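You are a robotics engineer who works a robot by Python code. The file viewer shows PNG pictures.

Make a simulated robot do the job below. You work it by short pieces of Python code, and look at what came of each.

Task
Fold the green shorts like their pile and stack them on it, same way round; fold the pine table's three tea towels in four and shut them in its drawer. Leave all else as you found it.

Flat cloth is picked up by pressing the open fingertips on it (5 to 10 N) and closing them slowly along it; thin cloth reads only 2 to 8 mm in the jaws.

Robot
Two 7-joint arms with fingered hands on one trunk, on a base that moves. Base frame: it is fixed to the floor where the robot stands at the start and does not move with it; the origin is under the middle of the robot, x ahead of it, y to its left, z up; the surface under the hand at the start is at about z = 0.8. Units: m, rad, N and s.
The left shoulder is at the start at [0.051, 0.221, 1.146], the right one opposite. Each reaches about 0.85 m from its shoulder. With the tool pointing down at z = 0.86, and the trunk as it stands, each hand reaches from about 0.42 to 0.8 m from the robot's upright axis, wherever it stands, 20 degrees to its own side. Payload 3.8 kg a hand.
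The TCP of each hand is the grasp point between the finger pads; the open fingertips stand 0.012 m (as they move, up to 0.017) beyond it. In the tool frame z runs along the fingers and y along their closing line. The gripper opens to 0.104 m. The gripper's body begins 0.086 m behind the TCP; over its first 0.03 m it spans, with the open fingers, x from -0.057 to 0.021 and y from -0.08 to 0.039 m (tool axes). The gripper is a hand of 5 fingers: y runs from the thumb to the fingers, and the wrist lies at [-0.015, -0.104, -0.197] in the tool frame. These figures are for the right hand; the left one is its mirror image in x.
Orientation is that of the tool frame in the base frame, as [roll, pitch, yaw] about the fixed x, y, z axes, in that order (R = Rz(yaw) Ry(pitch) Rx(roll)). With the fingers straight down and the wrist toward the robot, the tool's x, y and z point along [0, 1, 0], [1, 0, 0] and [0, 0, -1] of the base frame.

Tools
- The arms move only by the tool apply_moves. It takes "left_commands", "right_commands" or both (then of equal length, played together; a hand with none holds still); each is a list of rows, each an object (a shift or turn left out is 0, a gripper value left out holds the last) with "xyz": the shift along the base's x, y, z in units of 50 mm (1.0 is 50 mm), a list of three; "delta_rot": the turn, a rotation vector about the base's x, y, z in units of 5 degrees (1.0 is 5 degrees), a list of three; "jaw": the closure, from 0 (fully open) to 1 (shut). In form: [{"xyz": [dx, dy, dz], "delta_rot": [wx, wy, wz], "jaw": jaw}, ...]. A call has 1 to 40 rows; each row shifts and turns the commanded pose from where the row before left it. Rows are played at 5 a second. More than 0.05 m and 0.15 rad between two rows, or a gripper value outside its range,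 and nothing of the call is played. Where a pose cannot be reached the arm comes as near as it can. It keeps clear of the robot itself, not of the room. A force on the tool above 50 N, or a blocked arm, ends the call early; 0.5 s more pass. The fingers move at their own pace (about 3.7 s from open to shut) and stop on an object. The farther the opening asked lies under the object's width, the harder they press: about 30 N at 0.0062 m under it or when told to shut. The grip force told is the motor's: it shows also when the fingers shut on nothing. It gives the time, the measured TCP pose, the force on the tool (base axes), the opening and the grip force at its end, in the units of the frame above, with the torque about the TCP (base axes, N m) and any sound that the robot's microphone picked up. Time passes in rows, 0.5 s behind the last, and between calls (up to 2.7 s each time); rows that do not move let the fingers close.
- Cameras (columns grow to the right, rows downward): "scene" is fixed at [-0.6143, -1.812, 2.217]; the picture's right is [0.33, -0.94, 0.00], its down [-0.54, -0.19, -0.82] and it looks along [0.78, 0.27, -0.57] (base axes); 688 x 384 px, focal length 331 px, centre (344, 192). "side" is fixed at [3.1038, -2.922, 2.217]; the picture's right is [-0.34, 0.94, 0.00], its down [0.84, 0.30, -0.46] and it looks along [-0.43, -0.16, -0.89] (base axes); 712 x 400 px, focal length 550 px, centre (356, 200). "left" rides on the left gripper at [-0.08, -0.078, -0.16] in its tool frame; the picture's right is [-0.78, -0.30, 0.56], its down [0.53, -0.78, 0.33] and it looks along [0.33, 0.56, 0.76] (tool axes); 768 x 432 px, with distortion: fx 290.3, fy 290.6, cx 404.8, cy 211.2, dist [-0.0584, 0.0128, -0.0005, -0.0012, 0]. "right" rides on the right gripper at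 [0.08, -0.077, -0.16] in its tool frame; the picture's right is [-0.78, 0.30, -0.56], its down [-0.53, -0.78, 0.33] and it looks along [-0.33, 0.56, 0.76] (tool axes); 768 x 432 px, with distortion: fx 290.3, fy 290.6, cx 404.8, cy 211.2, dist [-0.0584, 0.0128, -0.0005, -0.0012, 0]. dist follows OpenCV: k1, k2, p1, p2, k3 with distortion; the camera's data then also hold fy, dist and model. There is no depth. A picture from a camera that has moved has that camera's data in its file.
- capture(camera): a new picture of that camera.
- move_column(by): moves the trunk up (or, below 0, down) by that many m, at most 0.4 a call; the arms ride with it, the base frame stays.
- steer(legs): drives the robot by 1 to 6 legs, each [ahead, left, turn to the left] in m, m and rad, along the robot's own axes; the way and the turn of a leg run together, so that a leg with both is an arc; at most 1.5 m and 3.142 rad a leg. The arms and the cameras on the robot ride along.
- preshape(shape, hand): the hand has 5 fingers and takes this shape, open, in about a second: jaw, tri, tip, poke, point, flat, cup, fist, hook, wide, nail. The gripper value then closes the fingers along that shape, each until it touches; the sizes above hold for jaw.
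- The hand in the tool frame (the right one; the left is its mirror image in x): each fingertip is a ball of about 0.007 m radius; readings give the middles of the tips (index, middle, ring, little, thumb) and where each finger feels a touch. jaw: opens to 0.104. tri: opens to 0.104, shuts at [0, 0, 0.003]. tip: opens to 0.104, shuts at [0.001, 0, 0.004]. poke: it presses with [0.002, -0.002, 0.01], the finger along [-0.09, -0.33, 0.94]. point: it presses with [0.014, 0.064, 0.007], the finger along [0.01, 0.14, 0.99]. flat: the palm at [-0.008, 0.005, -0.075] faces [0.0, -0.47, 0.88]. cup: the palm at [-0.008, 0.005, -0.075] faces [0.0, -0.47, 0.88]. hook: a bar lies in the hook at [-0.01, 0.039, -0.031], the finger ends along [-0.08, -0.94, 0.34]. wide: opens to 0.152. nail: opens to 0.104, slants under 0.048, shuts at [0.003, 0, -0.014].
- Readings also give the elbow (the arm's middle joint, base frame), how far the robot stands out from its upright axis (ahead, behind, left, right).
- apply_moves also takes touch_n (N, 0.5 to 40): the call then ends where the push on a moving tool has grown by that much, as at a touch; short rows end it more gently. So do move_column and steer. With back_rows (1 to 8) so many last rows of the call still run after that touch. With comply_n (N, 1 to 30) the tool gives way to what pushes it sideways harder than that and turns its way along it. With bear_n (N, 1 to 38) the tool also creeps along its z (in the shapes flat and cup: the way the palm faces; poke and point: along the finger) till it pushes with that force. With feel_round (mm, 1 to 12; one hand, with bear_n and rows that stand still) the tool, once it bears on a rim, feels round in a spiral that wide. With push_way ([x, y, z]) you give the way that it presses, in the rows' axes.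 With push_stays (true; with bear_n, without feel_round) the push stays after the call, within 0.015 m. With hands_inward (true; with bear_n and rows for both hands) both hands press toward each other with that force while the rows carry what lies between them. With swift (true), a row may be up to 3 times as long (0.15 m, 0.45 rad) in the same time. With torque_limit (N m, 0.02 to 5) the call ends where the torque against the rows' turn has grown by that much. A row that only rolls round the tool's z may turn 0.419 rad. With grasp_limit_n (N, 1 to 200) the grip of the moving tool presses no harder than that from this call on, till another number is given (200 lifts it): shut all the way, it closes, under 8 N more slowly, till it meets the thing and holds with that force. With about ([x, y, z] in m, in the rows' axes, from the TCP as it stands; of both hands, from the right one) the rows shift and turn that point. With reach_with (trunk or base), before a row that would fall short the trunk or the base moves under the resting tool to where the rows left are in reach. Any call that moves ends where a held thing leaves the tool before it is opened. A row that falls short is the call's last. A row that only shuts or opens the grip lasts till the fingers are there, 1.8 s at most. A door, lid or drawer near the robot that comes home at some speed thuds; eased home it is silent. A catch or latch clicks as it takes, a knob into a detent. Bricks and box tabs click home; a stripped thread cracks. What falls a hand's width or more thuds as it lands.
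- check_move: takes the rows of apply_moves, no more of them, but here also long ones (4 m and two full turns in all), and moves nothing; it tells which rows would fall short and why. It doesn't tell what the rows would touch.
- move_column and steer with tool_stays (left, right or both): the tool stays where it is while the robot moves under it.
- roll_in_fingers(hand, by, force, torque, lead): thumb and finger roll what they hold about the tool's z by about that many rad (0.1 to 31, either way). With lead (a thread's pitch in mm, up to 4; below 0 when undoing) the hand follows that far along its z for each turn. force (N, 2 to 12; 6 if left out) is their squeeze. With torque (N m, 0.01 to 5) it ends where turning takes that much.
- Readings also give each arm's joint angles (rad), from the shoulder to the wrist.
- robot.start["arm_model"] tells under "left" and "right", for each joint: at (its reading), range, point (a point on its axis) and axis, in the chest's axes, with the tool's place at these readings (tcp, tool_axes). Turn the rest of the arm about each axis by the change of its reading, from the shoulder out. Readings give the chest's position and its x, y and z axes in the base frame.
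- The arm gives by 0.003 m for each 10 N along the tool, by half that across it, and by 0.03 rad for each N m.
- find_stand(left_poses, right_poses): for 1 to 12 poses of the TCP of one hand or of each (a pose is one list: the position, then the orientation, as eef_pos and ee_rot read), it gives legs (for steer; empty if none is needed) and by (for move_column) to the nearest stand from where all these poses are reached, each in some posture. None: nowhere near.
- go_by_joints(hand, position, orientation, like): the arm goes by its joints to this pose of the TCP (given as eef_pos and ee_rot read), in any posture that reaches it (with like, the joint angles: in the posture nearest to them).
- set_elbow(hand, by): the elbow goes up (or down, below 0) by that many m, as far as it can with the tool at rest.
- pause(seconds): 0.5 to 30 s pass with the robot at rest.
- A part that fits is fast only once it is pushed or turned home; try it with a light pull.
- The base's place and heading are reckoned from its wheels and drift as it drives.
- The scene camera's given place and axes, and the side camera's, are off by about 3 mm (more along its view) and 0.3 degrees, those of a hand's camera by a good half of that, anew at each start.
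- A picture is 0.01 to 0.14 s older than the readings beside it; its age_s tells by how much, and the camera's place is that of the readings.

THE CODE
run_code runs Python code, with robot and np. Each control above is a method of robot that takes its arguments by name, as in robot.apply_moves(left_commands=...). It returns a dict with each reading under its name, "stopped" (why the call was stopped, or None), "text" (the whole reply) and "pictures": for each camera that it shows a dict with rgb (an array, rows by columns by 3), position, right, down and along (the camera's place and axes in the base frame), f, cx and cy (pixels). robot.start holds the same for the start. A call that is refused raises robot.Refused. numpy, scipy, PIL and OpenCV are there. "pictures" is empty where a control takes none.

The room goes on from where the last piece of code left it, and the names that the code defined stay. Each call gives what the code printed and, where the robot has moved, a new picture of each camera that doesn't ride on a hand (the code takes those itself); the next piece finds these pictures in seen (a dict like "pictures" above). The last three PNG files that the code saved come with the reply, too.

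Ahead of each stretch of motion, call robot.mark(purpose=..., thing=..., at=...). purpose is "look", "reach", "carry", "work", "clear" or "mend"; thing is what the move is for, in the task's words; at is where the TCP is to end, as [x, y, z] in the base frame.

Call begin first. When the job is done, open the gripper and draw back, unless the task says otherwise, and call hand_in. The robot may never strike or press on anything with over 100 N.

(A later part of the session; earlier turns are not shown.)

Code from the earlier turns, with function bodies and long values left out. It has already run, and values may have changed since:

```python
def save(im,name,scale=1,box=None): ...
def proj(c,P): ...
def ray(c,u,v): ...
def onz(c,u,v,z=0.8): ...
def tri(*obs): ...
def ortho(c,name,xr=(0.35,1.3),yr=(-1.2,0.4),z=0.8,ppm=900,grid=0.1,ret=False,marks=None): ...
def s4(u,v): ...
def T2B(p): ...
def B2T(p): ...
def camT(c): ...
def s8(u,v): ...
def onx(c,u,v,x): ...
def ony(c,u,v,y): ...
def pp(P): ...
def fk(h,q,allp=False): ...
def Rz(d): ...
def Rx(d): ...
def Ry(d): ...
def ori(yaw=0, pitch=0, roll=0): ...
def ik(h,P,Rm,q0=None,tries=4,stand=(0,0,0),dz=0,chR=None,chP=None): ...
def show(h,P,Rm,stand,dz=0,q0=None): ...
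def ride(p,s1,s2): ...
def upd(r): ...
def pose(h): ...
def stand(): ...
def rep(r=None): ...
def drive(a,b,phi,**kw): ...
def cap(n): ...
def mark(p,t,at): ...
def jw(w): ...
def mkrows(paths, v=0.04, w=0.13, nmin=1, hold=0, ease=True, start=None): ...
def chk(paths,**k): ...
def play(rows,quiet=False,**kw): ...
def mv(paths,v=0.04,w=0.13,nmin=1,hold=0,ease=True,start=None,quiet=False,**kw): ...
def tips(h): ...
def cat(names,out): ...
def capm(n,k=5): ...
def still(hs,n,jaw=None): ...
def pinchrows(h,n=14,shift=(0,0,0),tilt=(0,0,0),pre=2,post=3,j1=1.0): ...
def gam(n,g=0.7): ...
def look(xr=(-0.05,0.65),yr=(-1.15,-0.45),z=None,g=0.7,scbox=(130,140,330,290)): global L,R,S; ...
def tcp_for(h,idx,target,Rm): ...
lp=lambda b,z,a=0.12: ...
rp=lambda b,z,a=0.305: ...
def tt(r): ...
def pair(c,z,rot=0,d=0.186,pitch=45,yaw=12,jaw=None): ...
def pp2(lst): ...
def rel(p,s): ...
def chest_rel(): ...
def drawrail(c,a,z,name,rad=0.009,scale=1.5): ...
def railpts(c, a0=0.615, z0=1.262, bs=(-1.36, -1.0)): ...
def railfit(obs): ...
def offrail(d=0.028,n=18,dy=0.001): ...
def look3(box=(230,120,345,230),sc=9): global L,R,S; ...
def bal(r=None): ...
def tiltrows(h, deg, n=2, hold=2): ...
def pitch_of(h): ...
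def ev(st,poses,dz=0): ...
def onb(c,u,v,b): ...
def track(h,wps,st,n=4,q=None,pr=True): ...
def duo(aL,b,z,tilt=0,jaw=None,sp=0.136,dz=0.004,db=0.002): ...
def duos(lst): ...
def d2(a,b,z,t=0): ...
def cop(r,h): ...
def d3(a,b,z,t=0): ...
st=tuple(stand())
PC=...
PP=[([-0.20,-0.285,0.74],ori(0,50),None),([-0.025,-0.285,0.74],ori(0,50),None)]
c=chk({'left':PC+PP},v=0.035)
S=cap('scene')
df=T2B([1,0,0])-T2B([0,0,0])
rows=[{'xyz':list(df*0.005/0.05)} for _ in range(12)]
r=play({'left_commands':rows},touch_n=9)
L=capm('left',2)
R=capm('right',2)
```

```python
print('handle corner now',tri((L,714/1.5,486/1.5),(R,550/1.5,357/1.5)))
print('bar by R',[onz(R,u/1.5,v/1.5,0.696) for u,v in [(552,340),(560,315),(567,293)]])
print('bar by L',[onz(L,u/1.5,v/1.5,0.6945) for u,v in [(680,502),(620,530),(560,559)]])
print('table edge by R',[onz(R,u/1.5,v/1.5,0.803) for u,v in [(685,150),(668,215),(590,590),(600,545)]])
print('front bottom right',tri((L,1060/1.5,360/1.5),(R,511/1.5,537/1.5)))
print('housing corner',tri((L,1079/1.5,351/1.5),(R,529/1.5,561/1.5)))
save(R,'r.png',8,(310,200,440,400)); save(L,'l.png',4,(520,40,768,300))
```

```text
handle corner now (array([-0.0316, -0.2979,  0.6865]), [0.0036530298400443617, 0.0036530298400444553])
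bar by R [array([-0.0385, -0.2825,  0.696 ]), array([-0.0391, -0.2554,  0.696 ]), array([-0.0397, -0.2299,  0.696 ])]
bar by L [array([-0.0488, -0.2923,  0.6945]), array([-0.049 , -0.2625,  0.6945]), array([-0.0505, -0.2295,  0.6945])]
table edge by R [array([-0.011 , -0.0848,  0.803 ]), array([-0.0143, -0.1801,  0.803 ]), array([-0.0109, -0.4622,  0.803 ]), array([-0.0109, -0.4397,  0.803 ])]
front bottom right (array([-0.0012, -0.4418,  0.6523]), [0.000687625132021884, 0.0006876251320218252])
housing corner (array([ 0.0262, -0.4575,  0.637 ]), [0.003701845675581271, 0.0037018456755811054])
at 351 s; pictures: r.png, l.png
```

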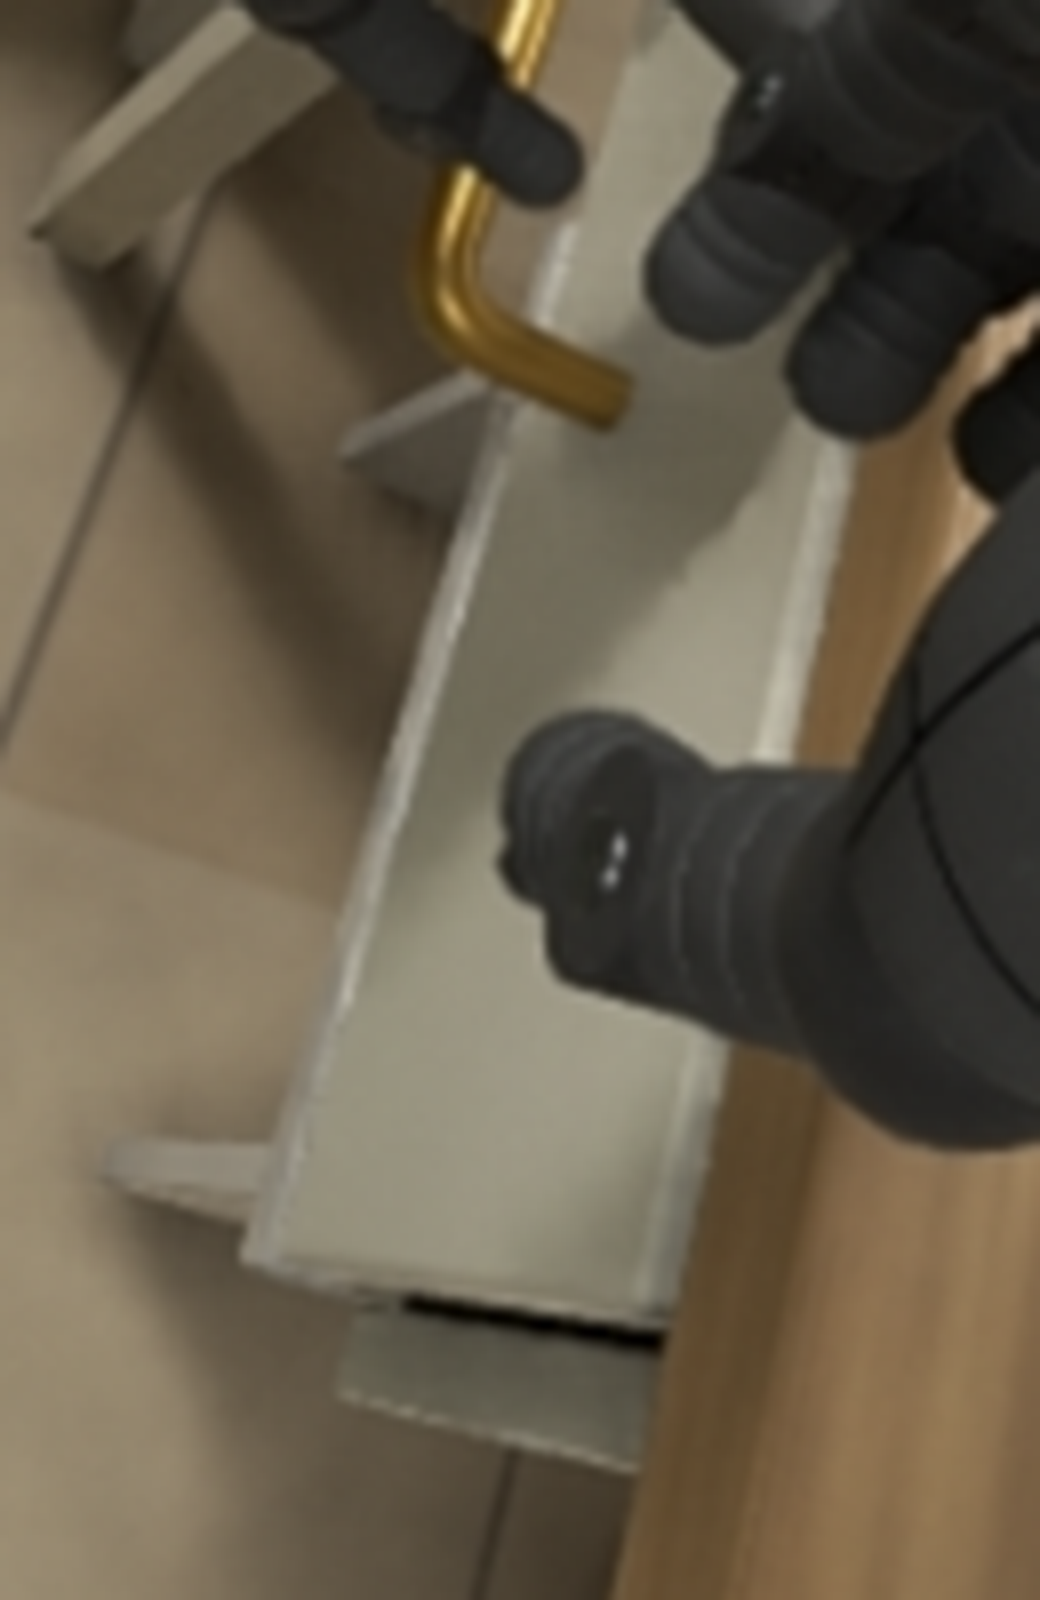

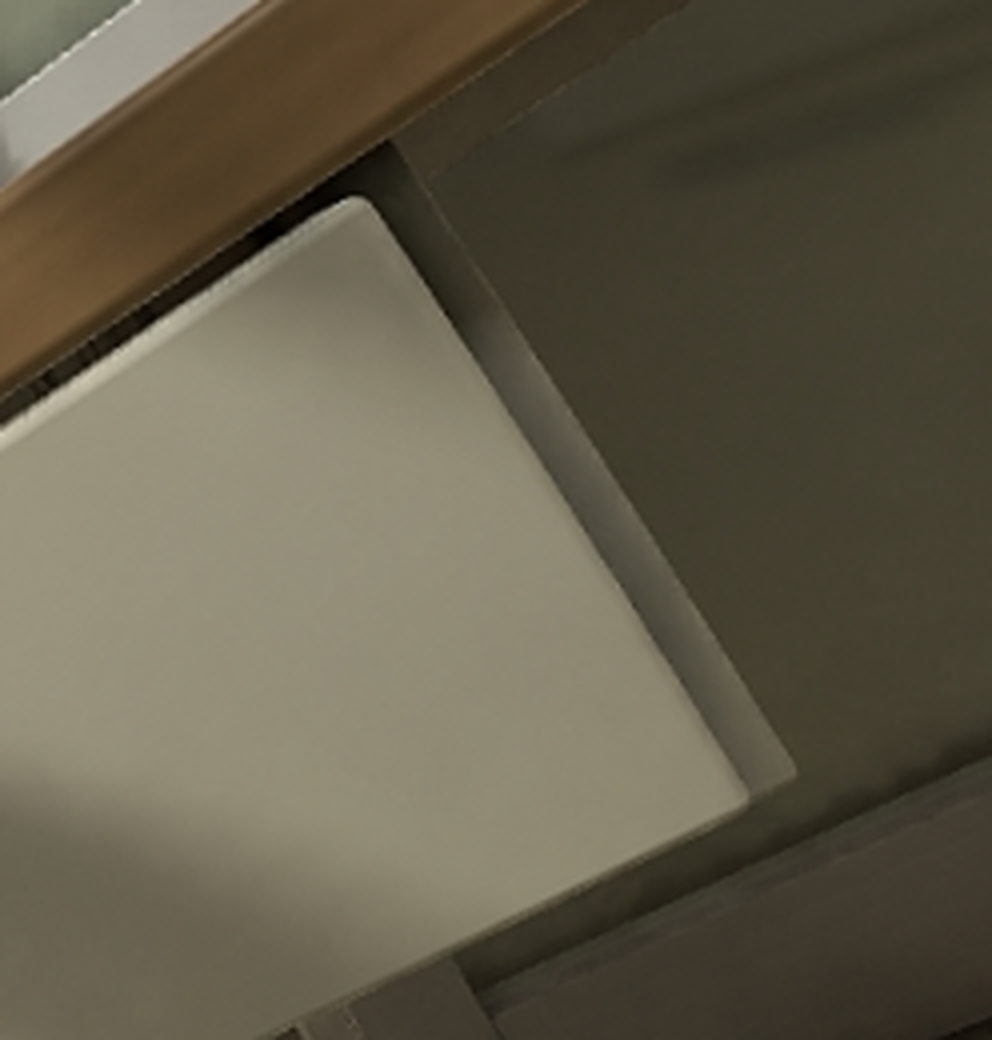

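```python
print({k:(v if k!='rgb' else v.shape) for k,v in L.items()})
pn,Rn=pose('left')[:2]
def fake(p,Rm):
    c=dict(L); D=Rm@Rn.T
    c['position']=np.array(p)+D@(np.array(L['position'])-pn)
    for k in ['right','down','along']: c[k]=D@np.array(L[k])
    return c
C0=fake([-0.0363,-0.2724,0.6946],ori(0,60)); C1=fake([-0.0999,-0.2744,0.7346],ori(-0.5,60))
def slope(c,u,v):
    p=onx(c,u/1.5,v/1.5,0.0); d=p-np.array(c['position']); return d[1]/d[0], d[2]/d[0], np.array(c['position'])
obs={'C0':(C0,(1032,244),(1065,247)),'C1':(C1,(1006,316),(1031,315)),'now':(L,(520*1.5+749/4*1.5,40*1.5+801/4*1.5),(520*1.5+798/4*1.5,40*1.5+773/4*1.5))}
for k,(c,f,h) in obs.items():
    sf=slope(c,*f); sh=slope(c,*h); print(k,np.round(sf[:2],4),np.round(sh[:2],4),sf[2].round(4))
    for af,ah in [(-0.004,0.016),(-0.004,0.026),(0.004,0.026)]:
        print('   ',af,ah,'face',onx(c,f[0]/1.5,f[1]/1.5,af),'housing',onx(c,h[0]/1.5,h[1]/1.5,ah), 'diff',(onx(c,h[0]/1.5,h[1]/1.5,ah)-onx(c,f[0]/1.5,f[1]/1.5,af)).round(4))
```

```text
{'position': array([-0.2   , -0.3648,  0.7755]), 'right': array([ 0.2558, -0.7788, -0.5727]), 'down': array([-0.213 ,  0.5326, -0.8192]), 'along': array([ 0.943 ,  0.3316, -0.0297]), 'f': 290.3, 'cx': 404.8, 'cy': 211.2, 'fy': 290.6, 'dist': array([-0.0584,  0.0128, -0.0005, -0.0012,  0.    ]), 'model': 'radial', 'age_s': 0.114, 'rgb': (432, 768, 3)}
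C0 [-0.4296 -0.2323] [-0.4684 -0.2662] [-0.2134 -0.3527  0.7069]
    -0.004 0.016 face [-0.004  -0.4426  0.6582] housing [ 0.016  -0.4601  0.6458] diff [ 0.02   -0.0175 -0.0124]
    -0.004 0.026 face [-0.004  -0.4426  0.6582] housing [ 0.026  -0.4648  0.6432] diff [ 0.03   -0.0222 -0.0151]
    0.004 0.026 face [ 0.004  -0.4461  0.6564] housing [ 0.026  -0.4648  0.6432] diff [ 0.022  -0.0187 -0.0132]
C1 [-0.3369 -0.3276] [-0.372  -0.3477] [-0.2777 -0.3531  0.7469]
    -0.004 0.016 face [-0.004  -0.4454  0.6572] housing [ 0.016  -0.4624  0.6448] diff [ 0.02   -0.017  -0.0125]
    -0.004 0.026 face [-0.004  -0.4454  0.6572] housing [ 0.026  -0.4661  0.6413] diff [ 0.03   -0.0207 -0.0159]
    0.004 0.026 face [ 0.004  -0.448   0.6546] housing [ 0.026  -0.4661  0.6413] diff [ 0.022  -0.018  -0.0133]
now [-0.3922 -0.623 ] [-0.4283 -0.6197] [-0.2    -0.3648  0.7755]
    -0.004 0.016 face [-0.004  -0.4416  0.6534] housing [ 0.016  -0.4572  0.6417] diff [ 0.02   -0.0156 -0.0117]
    -0.004 0.026 face [-0.004  -0.4416  0.6534] housing [ 0.026  -0.4615  0.6355] diff [ 0.03   -0.0199 -0.0179]
    0.004 0.026 face [ 0.004  -0.4447  0.6484] housing [ 0.026  -0.4615  0.6355] diff [ 0.022  -0.0168 -0.0129]
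at 351 s; pictures: none, as the robot has not moved
```

```python
p=pose('left')[0]
r=mv({'left':[([p[0]+0.001,p[1],0.736],ori(0,68),None)]},v=0.01,w=0.1,quiet=True); print(pose('left')[0],r['left_force'],r.get('left_touch'))
rows=[{'xyz':list(df*0.003/0.05)} for _ in range(6)]
r=play({'left_commands':rows},touch_n=17)
print(r['stopped'], r.get('left_touch'))
pp,Rm=pose('left')[:2]
for t in (r.get('left_touch') or []):
    if t: print(pp+Rm@np.array(t))
L=capm('left',2); R=capm('right',2); save(L,'l.png',4,(520,40,768,300)); save(R,'r.png',8,(310,200,440,400))
```

```text
left joints allow a turn about the tool's z of: [4.538, -3.84]
[-0.0222 -0.2849  0.737 ] [0.0, -0.2, 0.0] None
STOPPED: stopped in row 6 (left hand): the force on the tool changed by as much as was asked; the commanded pose now lies on the row's line, as far along as the tool got
left p [-0.0156 -0.285   0.7369] z [ 0.93  0.   -0.37] y [ 0.37 -0.01  0.93] F [-6.9 -0.1 -1. ] w 0.0296 g 0.1 elb [-0.45 -0.16  0.94] q [ 0.64  0.67 -1.49  1.34 -1.75 -1.1   2.66]
right p [-0.0711 -0.39    0.8705] z [-0. -0. -1.] y [ 0.09  1.   -0.  ] F [ 0.1  0.5 -0.1] w 0.033 g 0.0 elb [-0.09 -0.82  1.02] q [ 1.09  0.61 -1.18  1.95  1.06 -1.11  0.09]
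t 354.6 stand [-0.47  -0.575 21.359] chest [0.128, -0.0399, 1.1618]
left joints allow a turn about the tool's z of: [4.538, -3.84]|stopped in row 6 (left hand): the force on the tool changed by as much as was asked; the commanded pose now lies on the row's line, as far along as the tool got
stopped in row 6 (left hand): the force on the tool changed by as much as was asked; the commanded pose now lies on the row's line, as far along as the tool got [[-0.0093, 0.0257, 0.0121], [0.0107, 0.0343, 0.005], None, None, None]
[ 0.0053 -0.2944  0.7561]
[ 0.0019 -0.2745  0.7669]
at 355 s; pictures: scene, side, l.png, r.png
```

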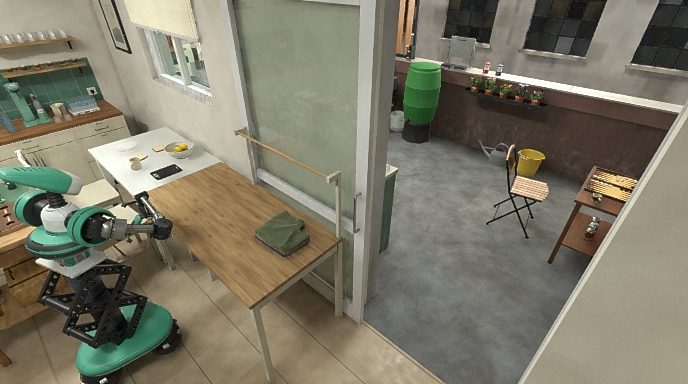

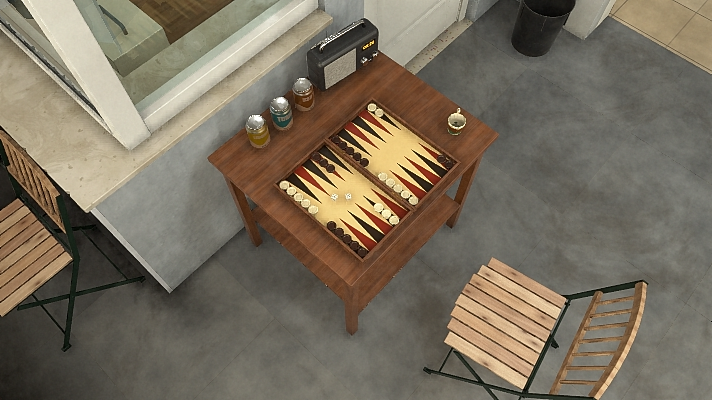

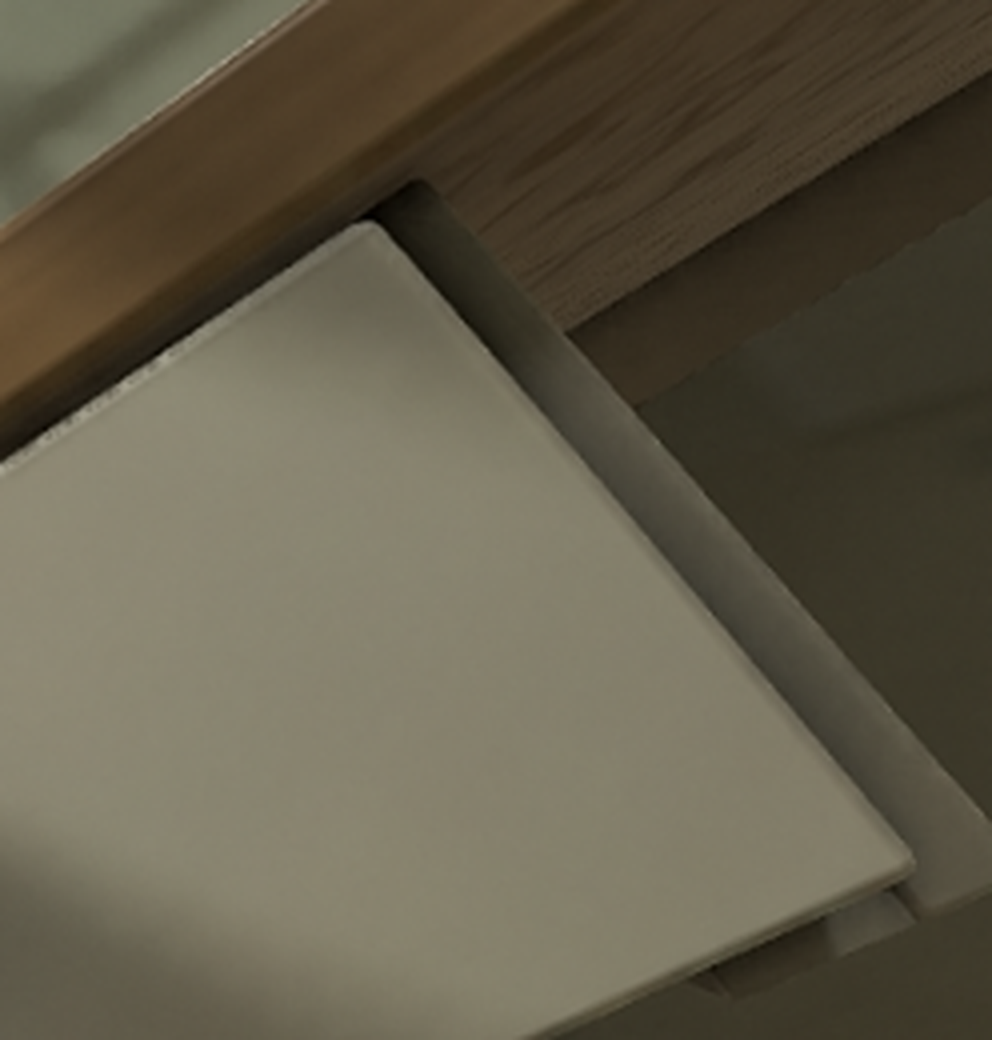

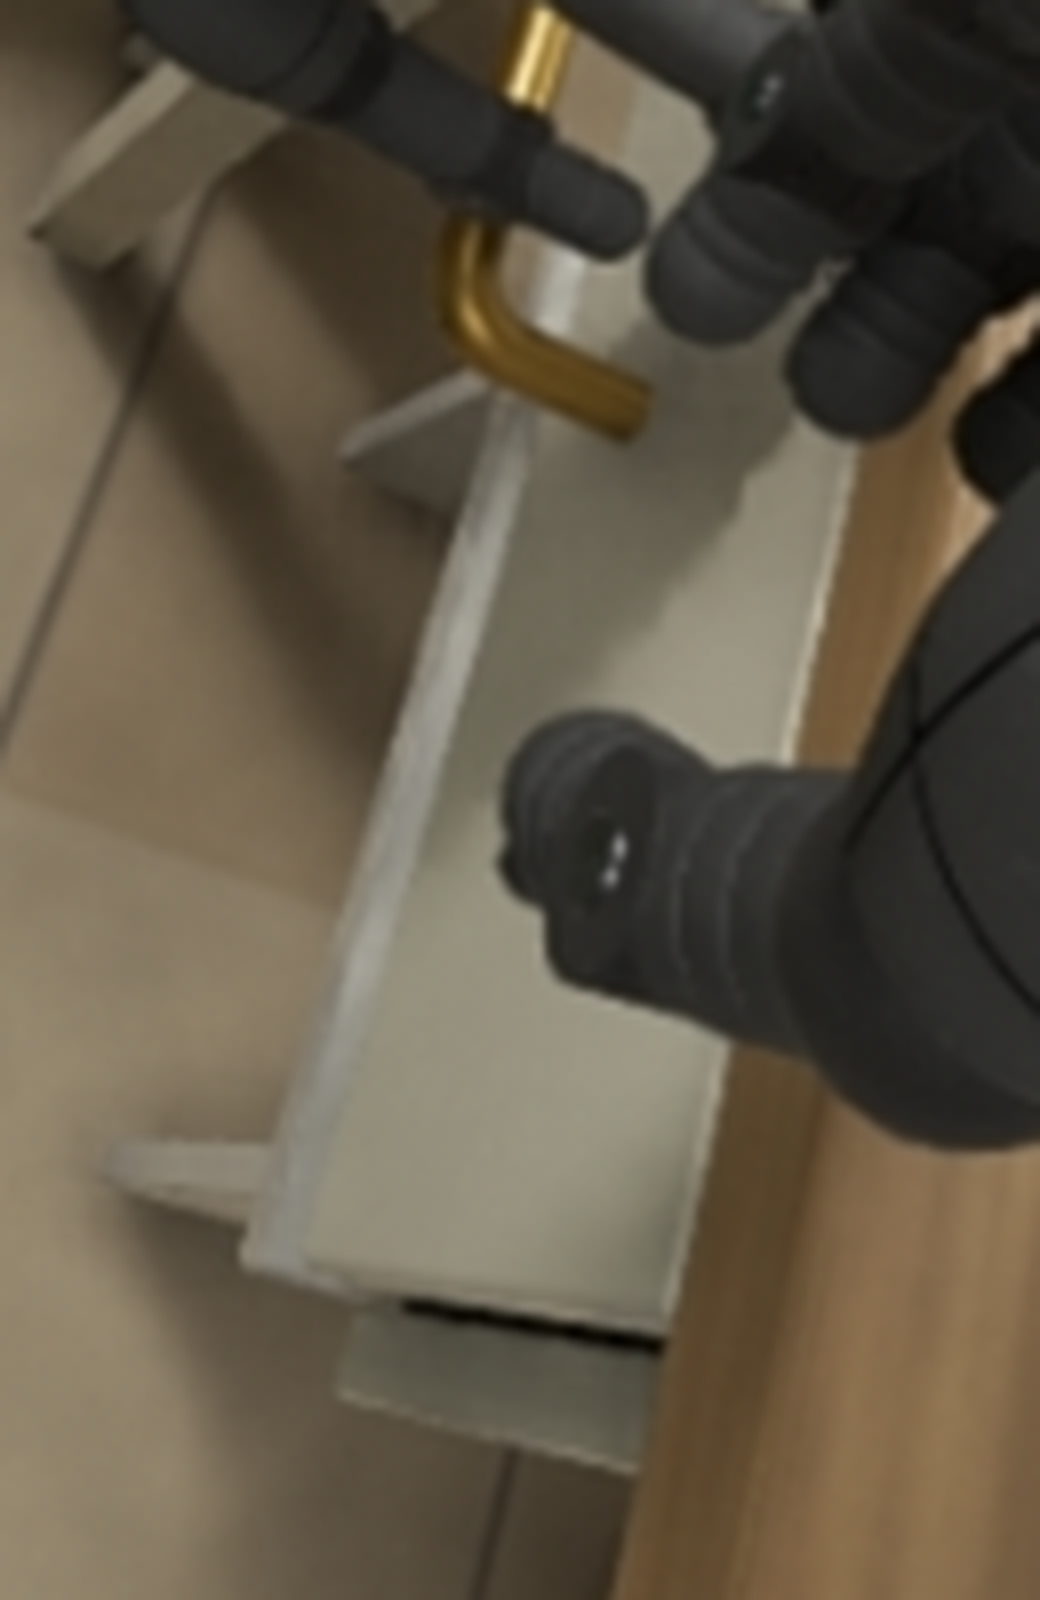

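```python
save(L,'l.png',10,(690,220,768,300))
print('face',onx(L,520+915/4,40+868/4,-0.004))
for nm,uv in [('inner housing corner',(520+922/4,40+917/4)),('runner corner',(520+835/4,40+953/4))]:
    print(nm,onx(L,*uv,0.016))
print('start C0: face',onx(C0,1032/1.5,244/1.5,-0.004),'inner housing',onx(C0,1038/1.5,262/1.5,0.016),'runner',onx(C0,1006/1.5,280/1.5,0.016))
print('outer edge pts',onx(L,520+985/4,40+818/4,0.016),onx(L,520+640/4,40+408/4,0.016),'face edge',onx(L,520+700/4,40+590/4,-0.004))
```

```text
face [-0.004  -0.4384  0.6538]
inner housing corner [ 0.016  -0.4432  0.6406]
runner corner [ 0.016  -0.4328  0.6408]
start C0: face [-0.004  -0.4426  0.6582] inner housing [ 0.016  -0.4492  0.6458] runner [ 0.016  -0.4356  0.6456]
outer edge pts [ 0.016  -0.4558  0.6486] [ 0.016  -0.4563  0.7165] face edge [-0.004  -0.4396  0.6939]
at 355 s; pictures: l.png
```

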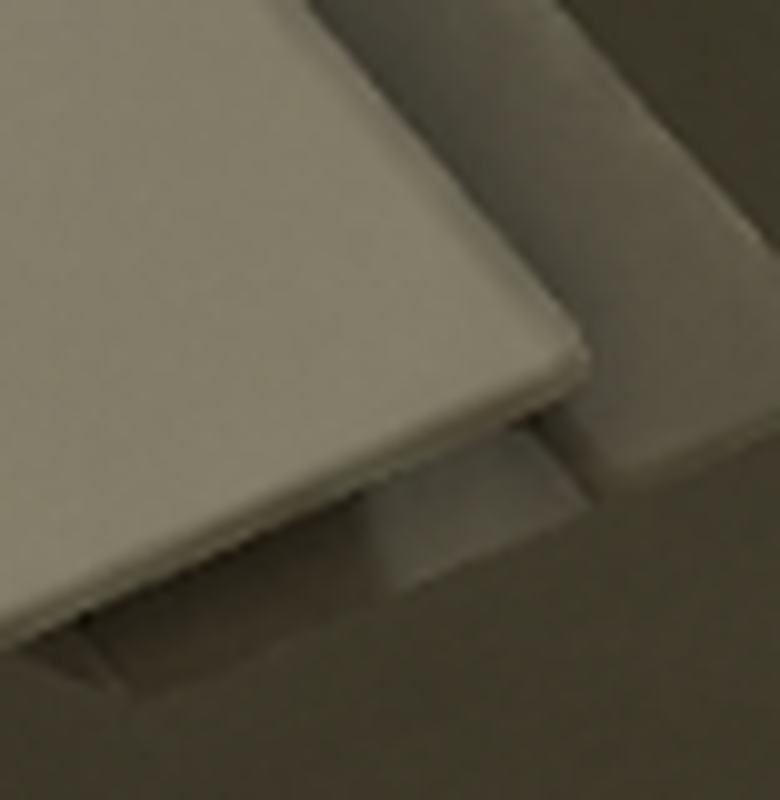

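```python
p=pose('left')[0]
mark('clear','drawer',[-0.15,-0.28,0.81])
P={'left':[([p[0]-0.045,p[1],0.747],ori(0,66),None),([-0.15,-0.28,0.81],ori(0,55),0.0)],
   'right':[([-0.08,-0.42,0.89],ori(85),None),([-0.11,-0.50,0.94],ori(80,5),0.0)]}
c=chk(P,v=0.02)
if 'every row is in reach' in c['text']:
    r=mv(P,v=0.012,hold=4)
print(r['left_gripper_width'],r['right_gripper_width'])
S=capm('scene',8); L=capm('left',2)
save(S,'s.png',4,(0,110,360,384)); ortho(S,'o.png',xr=(0.2,0.7),yr=(-1.45,-0.85),z=0.84,ppm=1600,grid=0.1); save(L,'l.png',1.5)
```

```text
9 rows; every row is in reach
left fingertips at the last pose, as now bent (base frame): [[0.547, 0.091, 0.827], [0.553, 0.107, 0.826], [0.557, 0.124, 0.829], [0.555, 0.141, 0.838], [0.523, 0.108, 0.787]]
right fingertips at the last pose, as now bent (base frame): [[0.489, -0.089, 0.938], [0.503, -0.099, 0.938], [0.517, -0.108, 0.942], [0.53, -0.116, 0.954], [0.467, -0.134, 0.934]]
left p [-0.1468 -0.2803  0.8099] z [ 0.82 -0.   -0.58] y [0.58 0.   0.82] F [ 0.1 -0.2  0. ] w 0.1 g 0.1 elb [-0.56 -0.09  1.04] q [ 0.49  1.23 -1.46  2.12 -1.51 -0.99  2.33]
right p [-0.11   -0.4992  0.9392] z [ 0.01  0.08 -1.  ] y [0.17 0.98 0.09] F [ 0.3  0.5 -0.1] w 0.1003 g 0.1 elb [-0.13 -0.94  1.07] q [ 1.    1.08 -0.97  2.44  1.17 -1.06  0.24]
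t 358.4 stand [-0.47  -0.575 21.359] chest [0.1288, -0.0402, 1.162]
left joints allow a turn about the tool's z of: [1.396, -3.316]|right joints allow a turn about the tool's z of: [0.175, -3.491]
0.1 0.1003
at 358 s; pictures: scene, side, s.png, o.png, l.png
```

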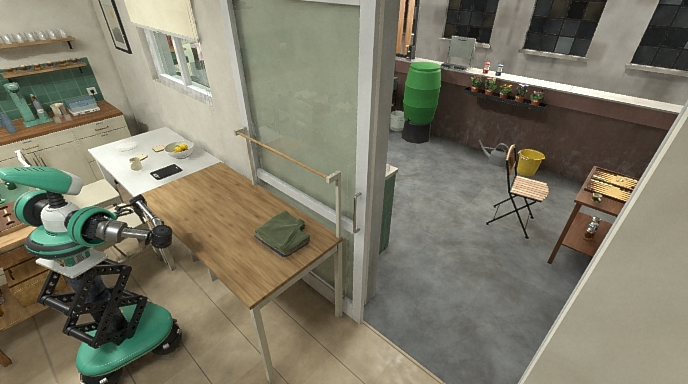

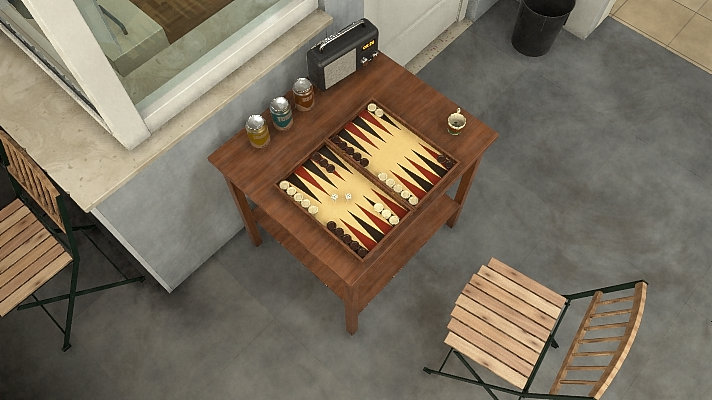

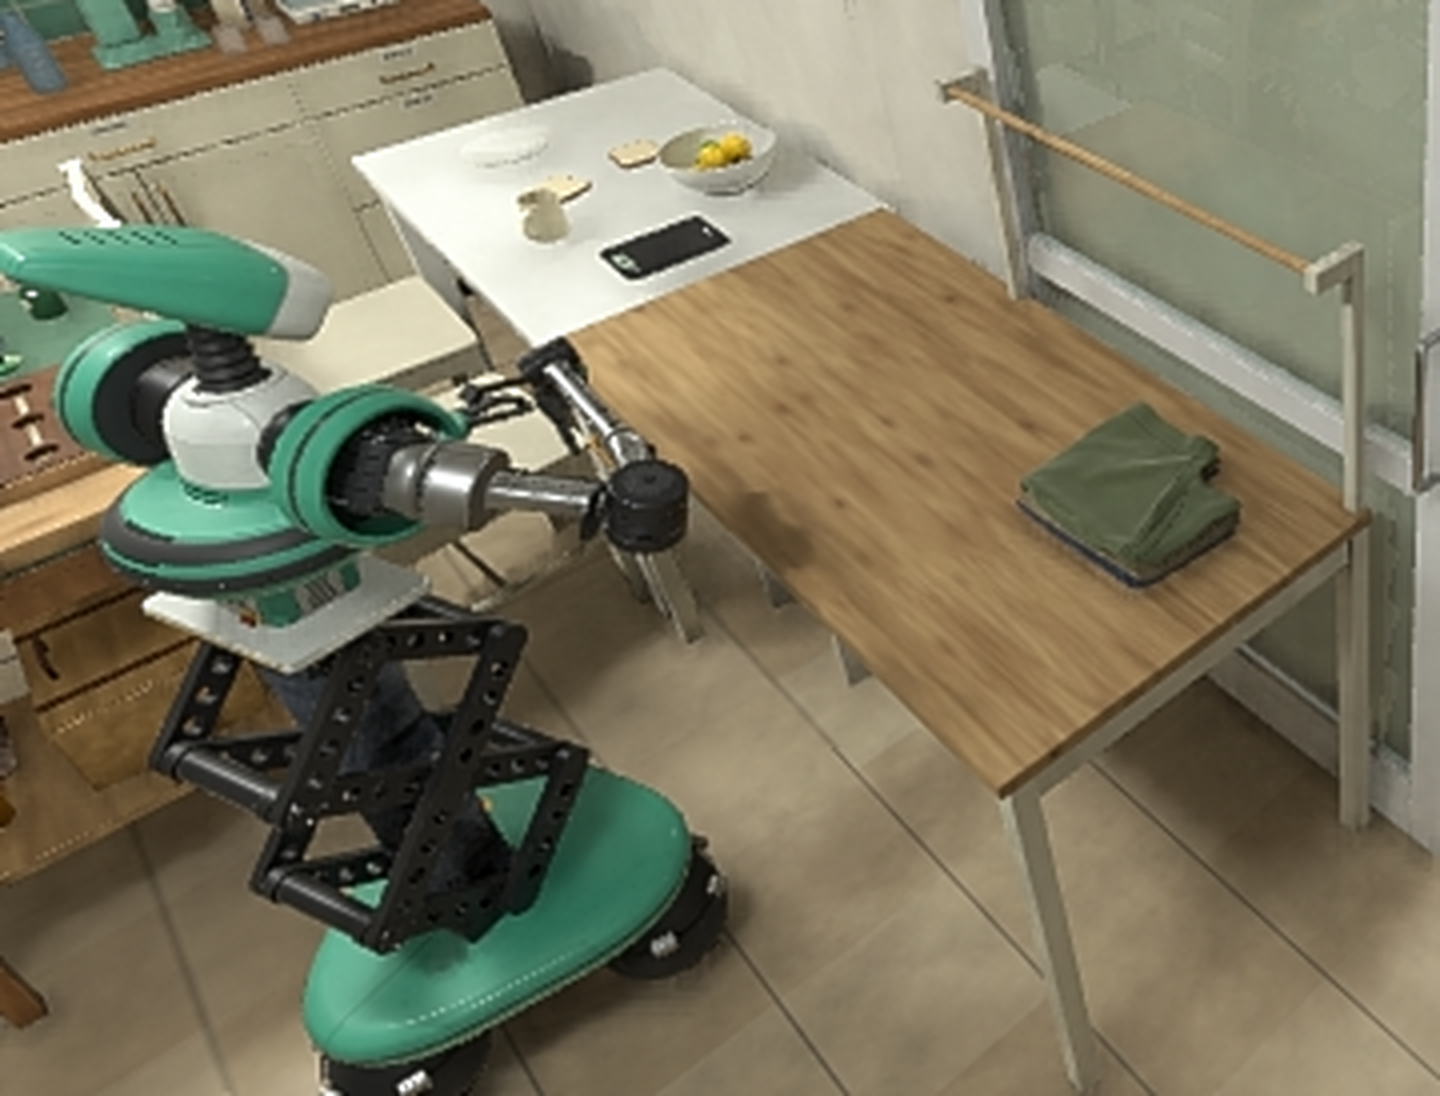

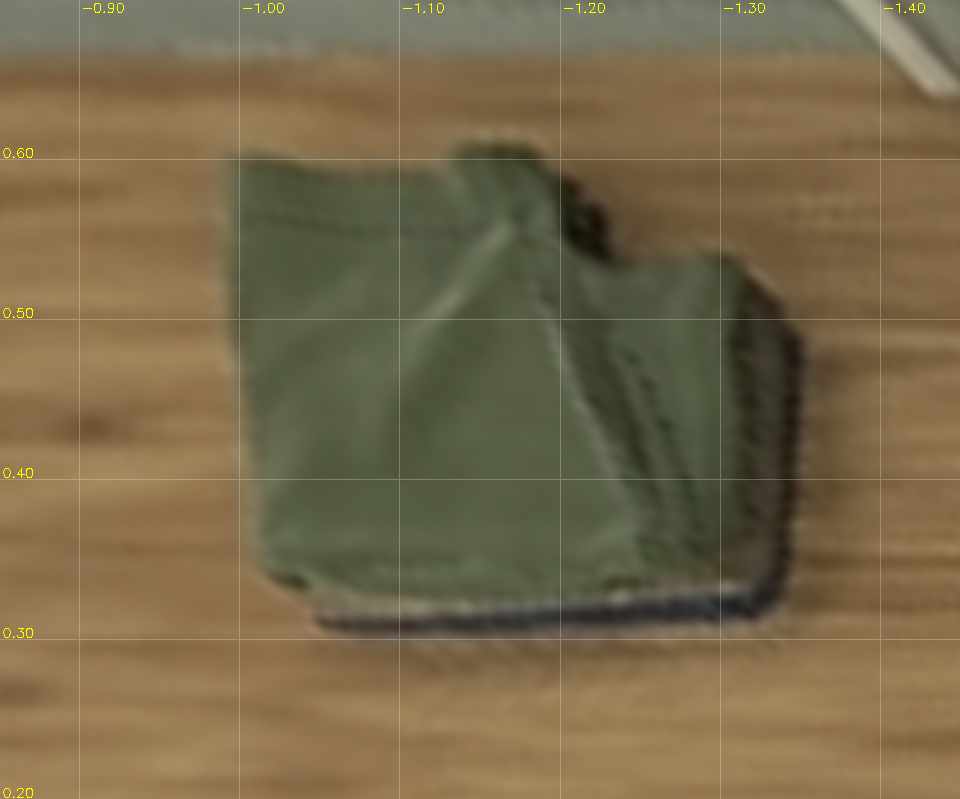

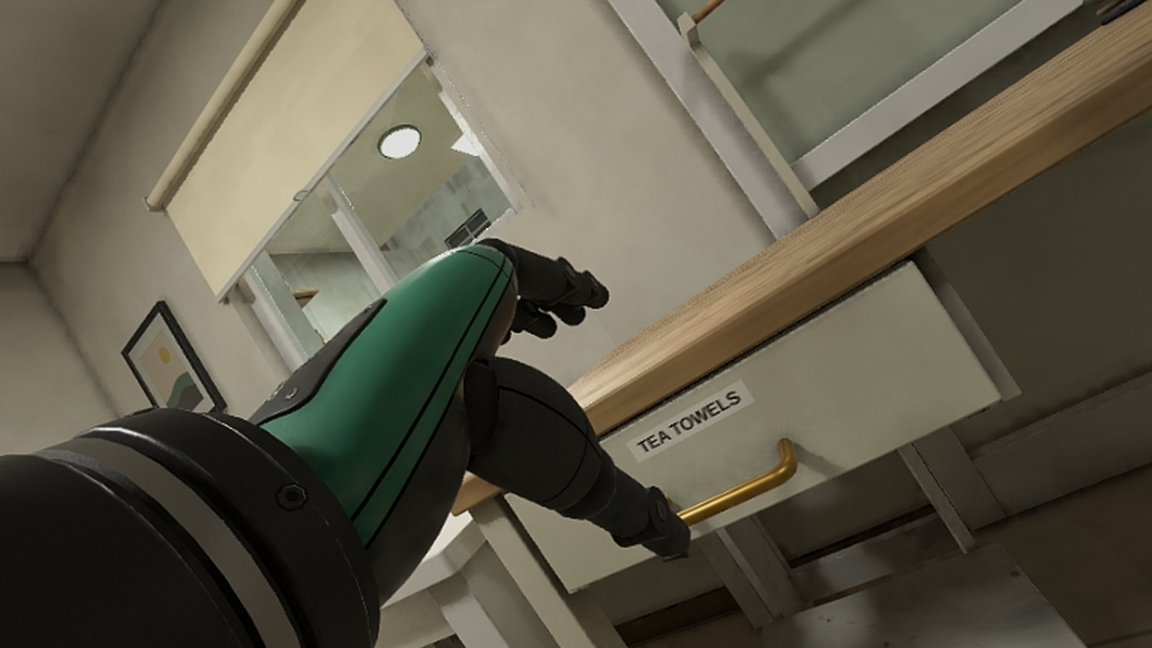

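Request:
hand_in()

```text
Handed in.
```

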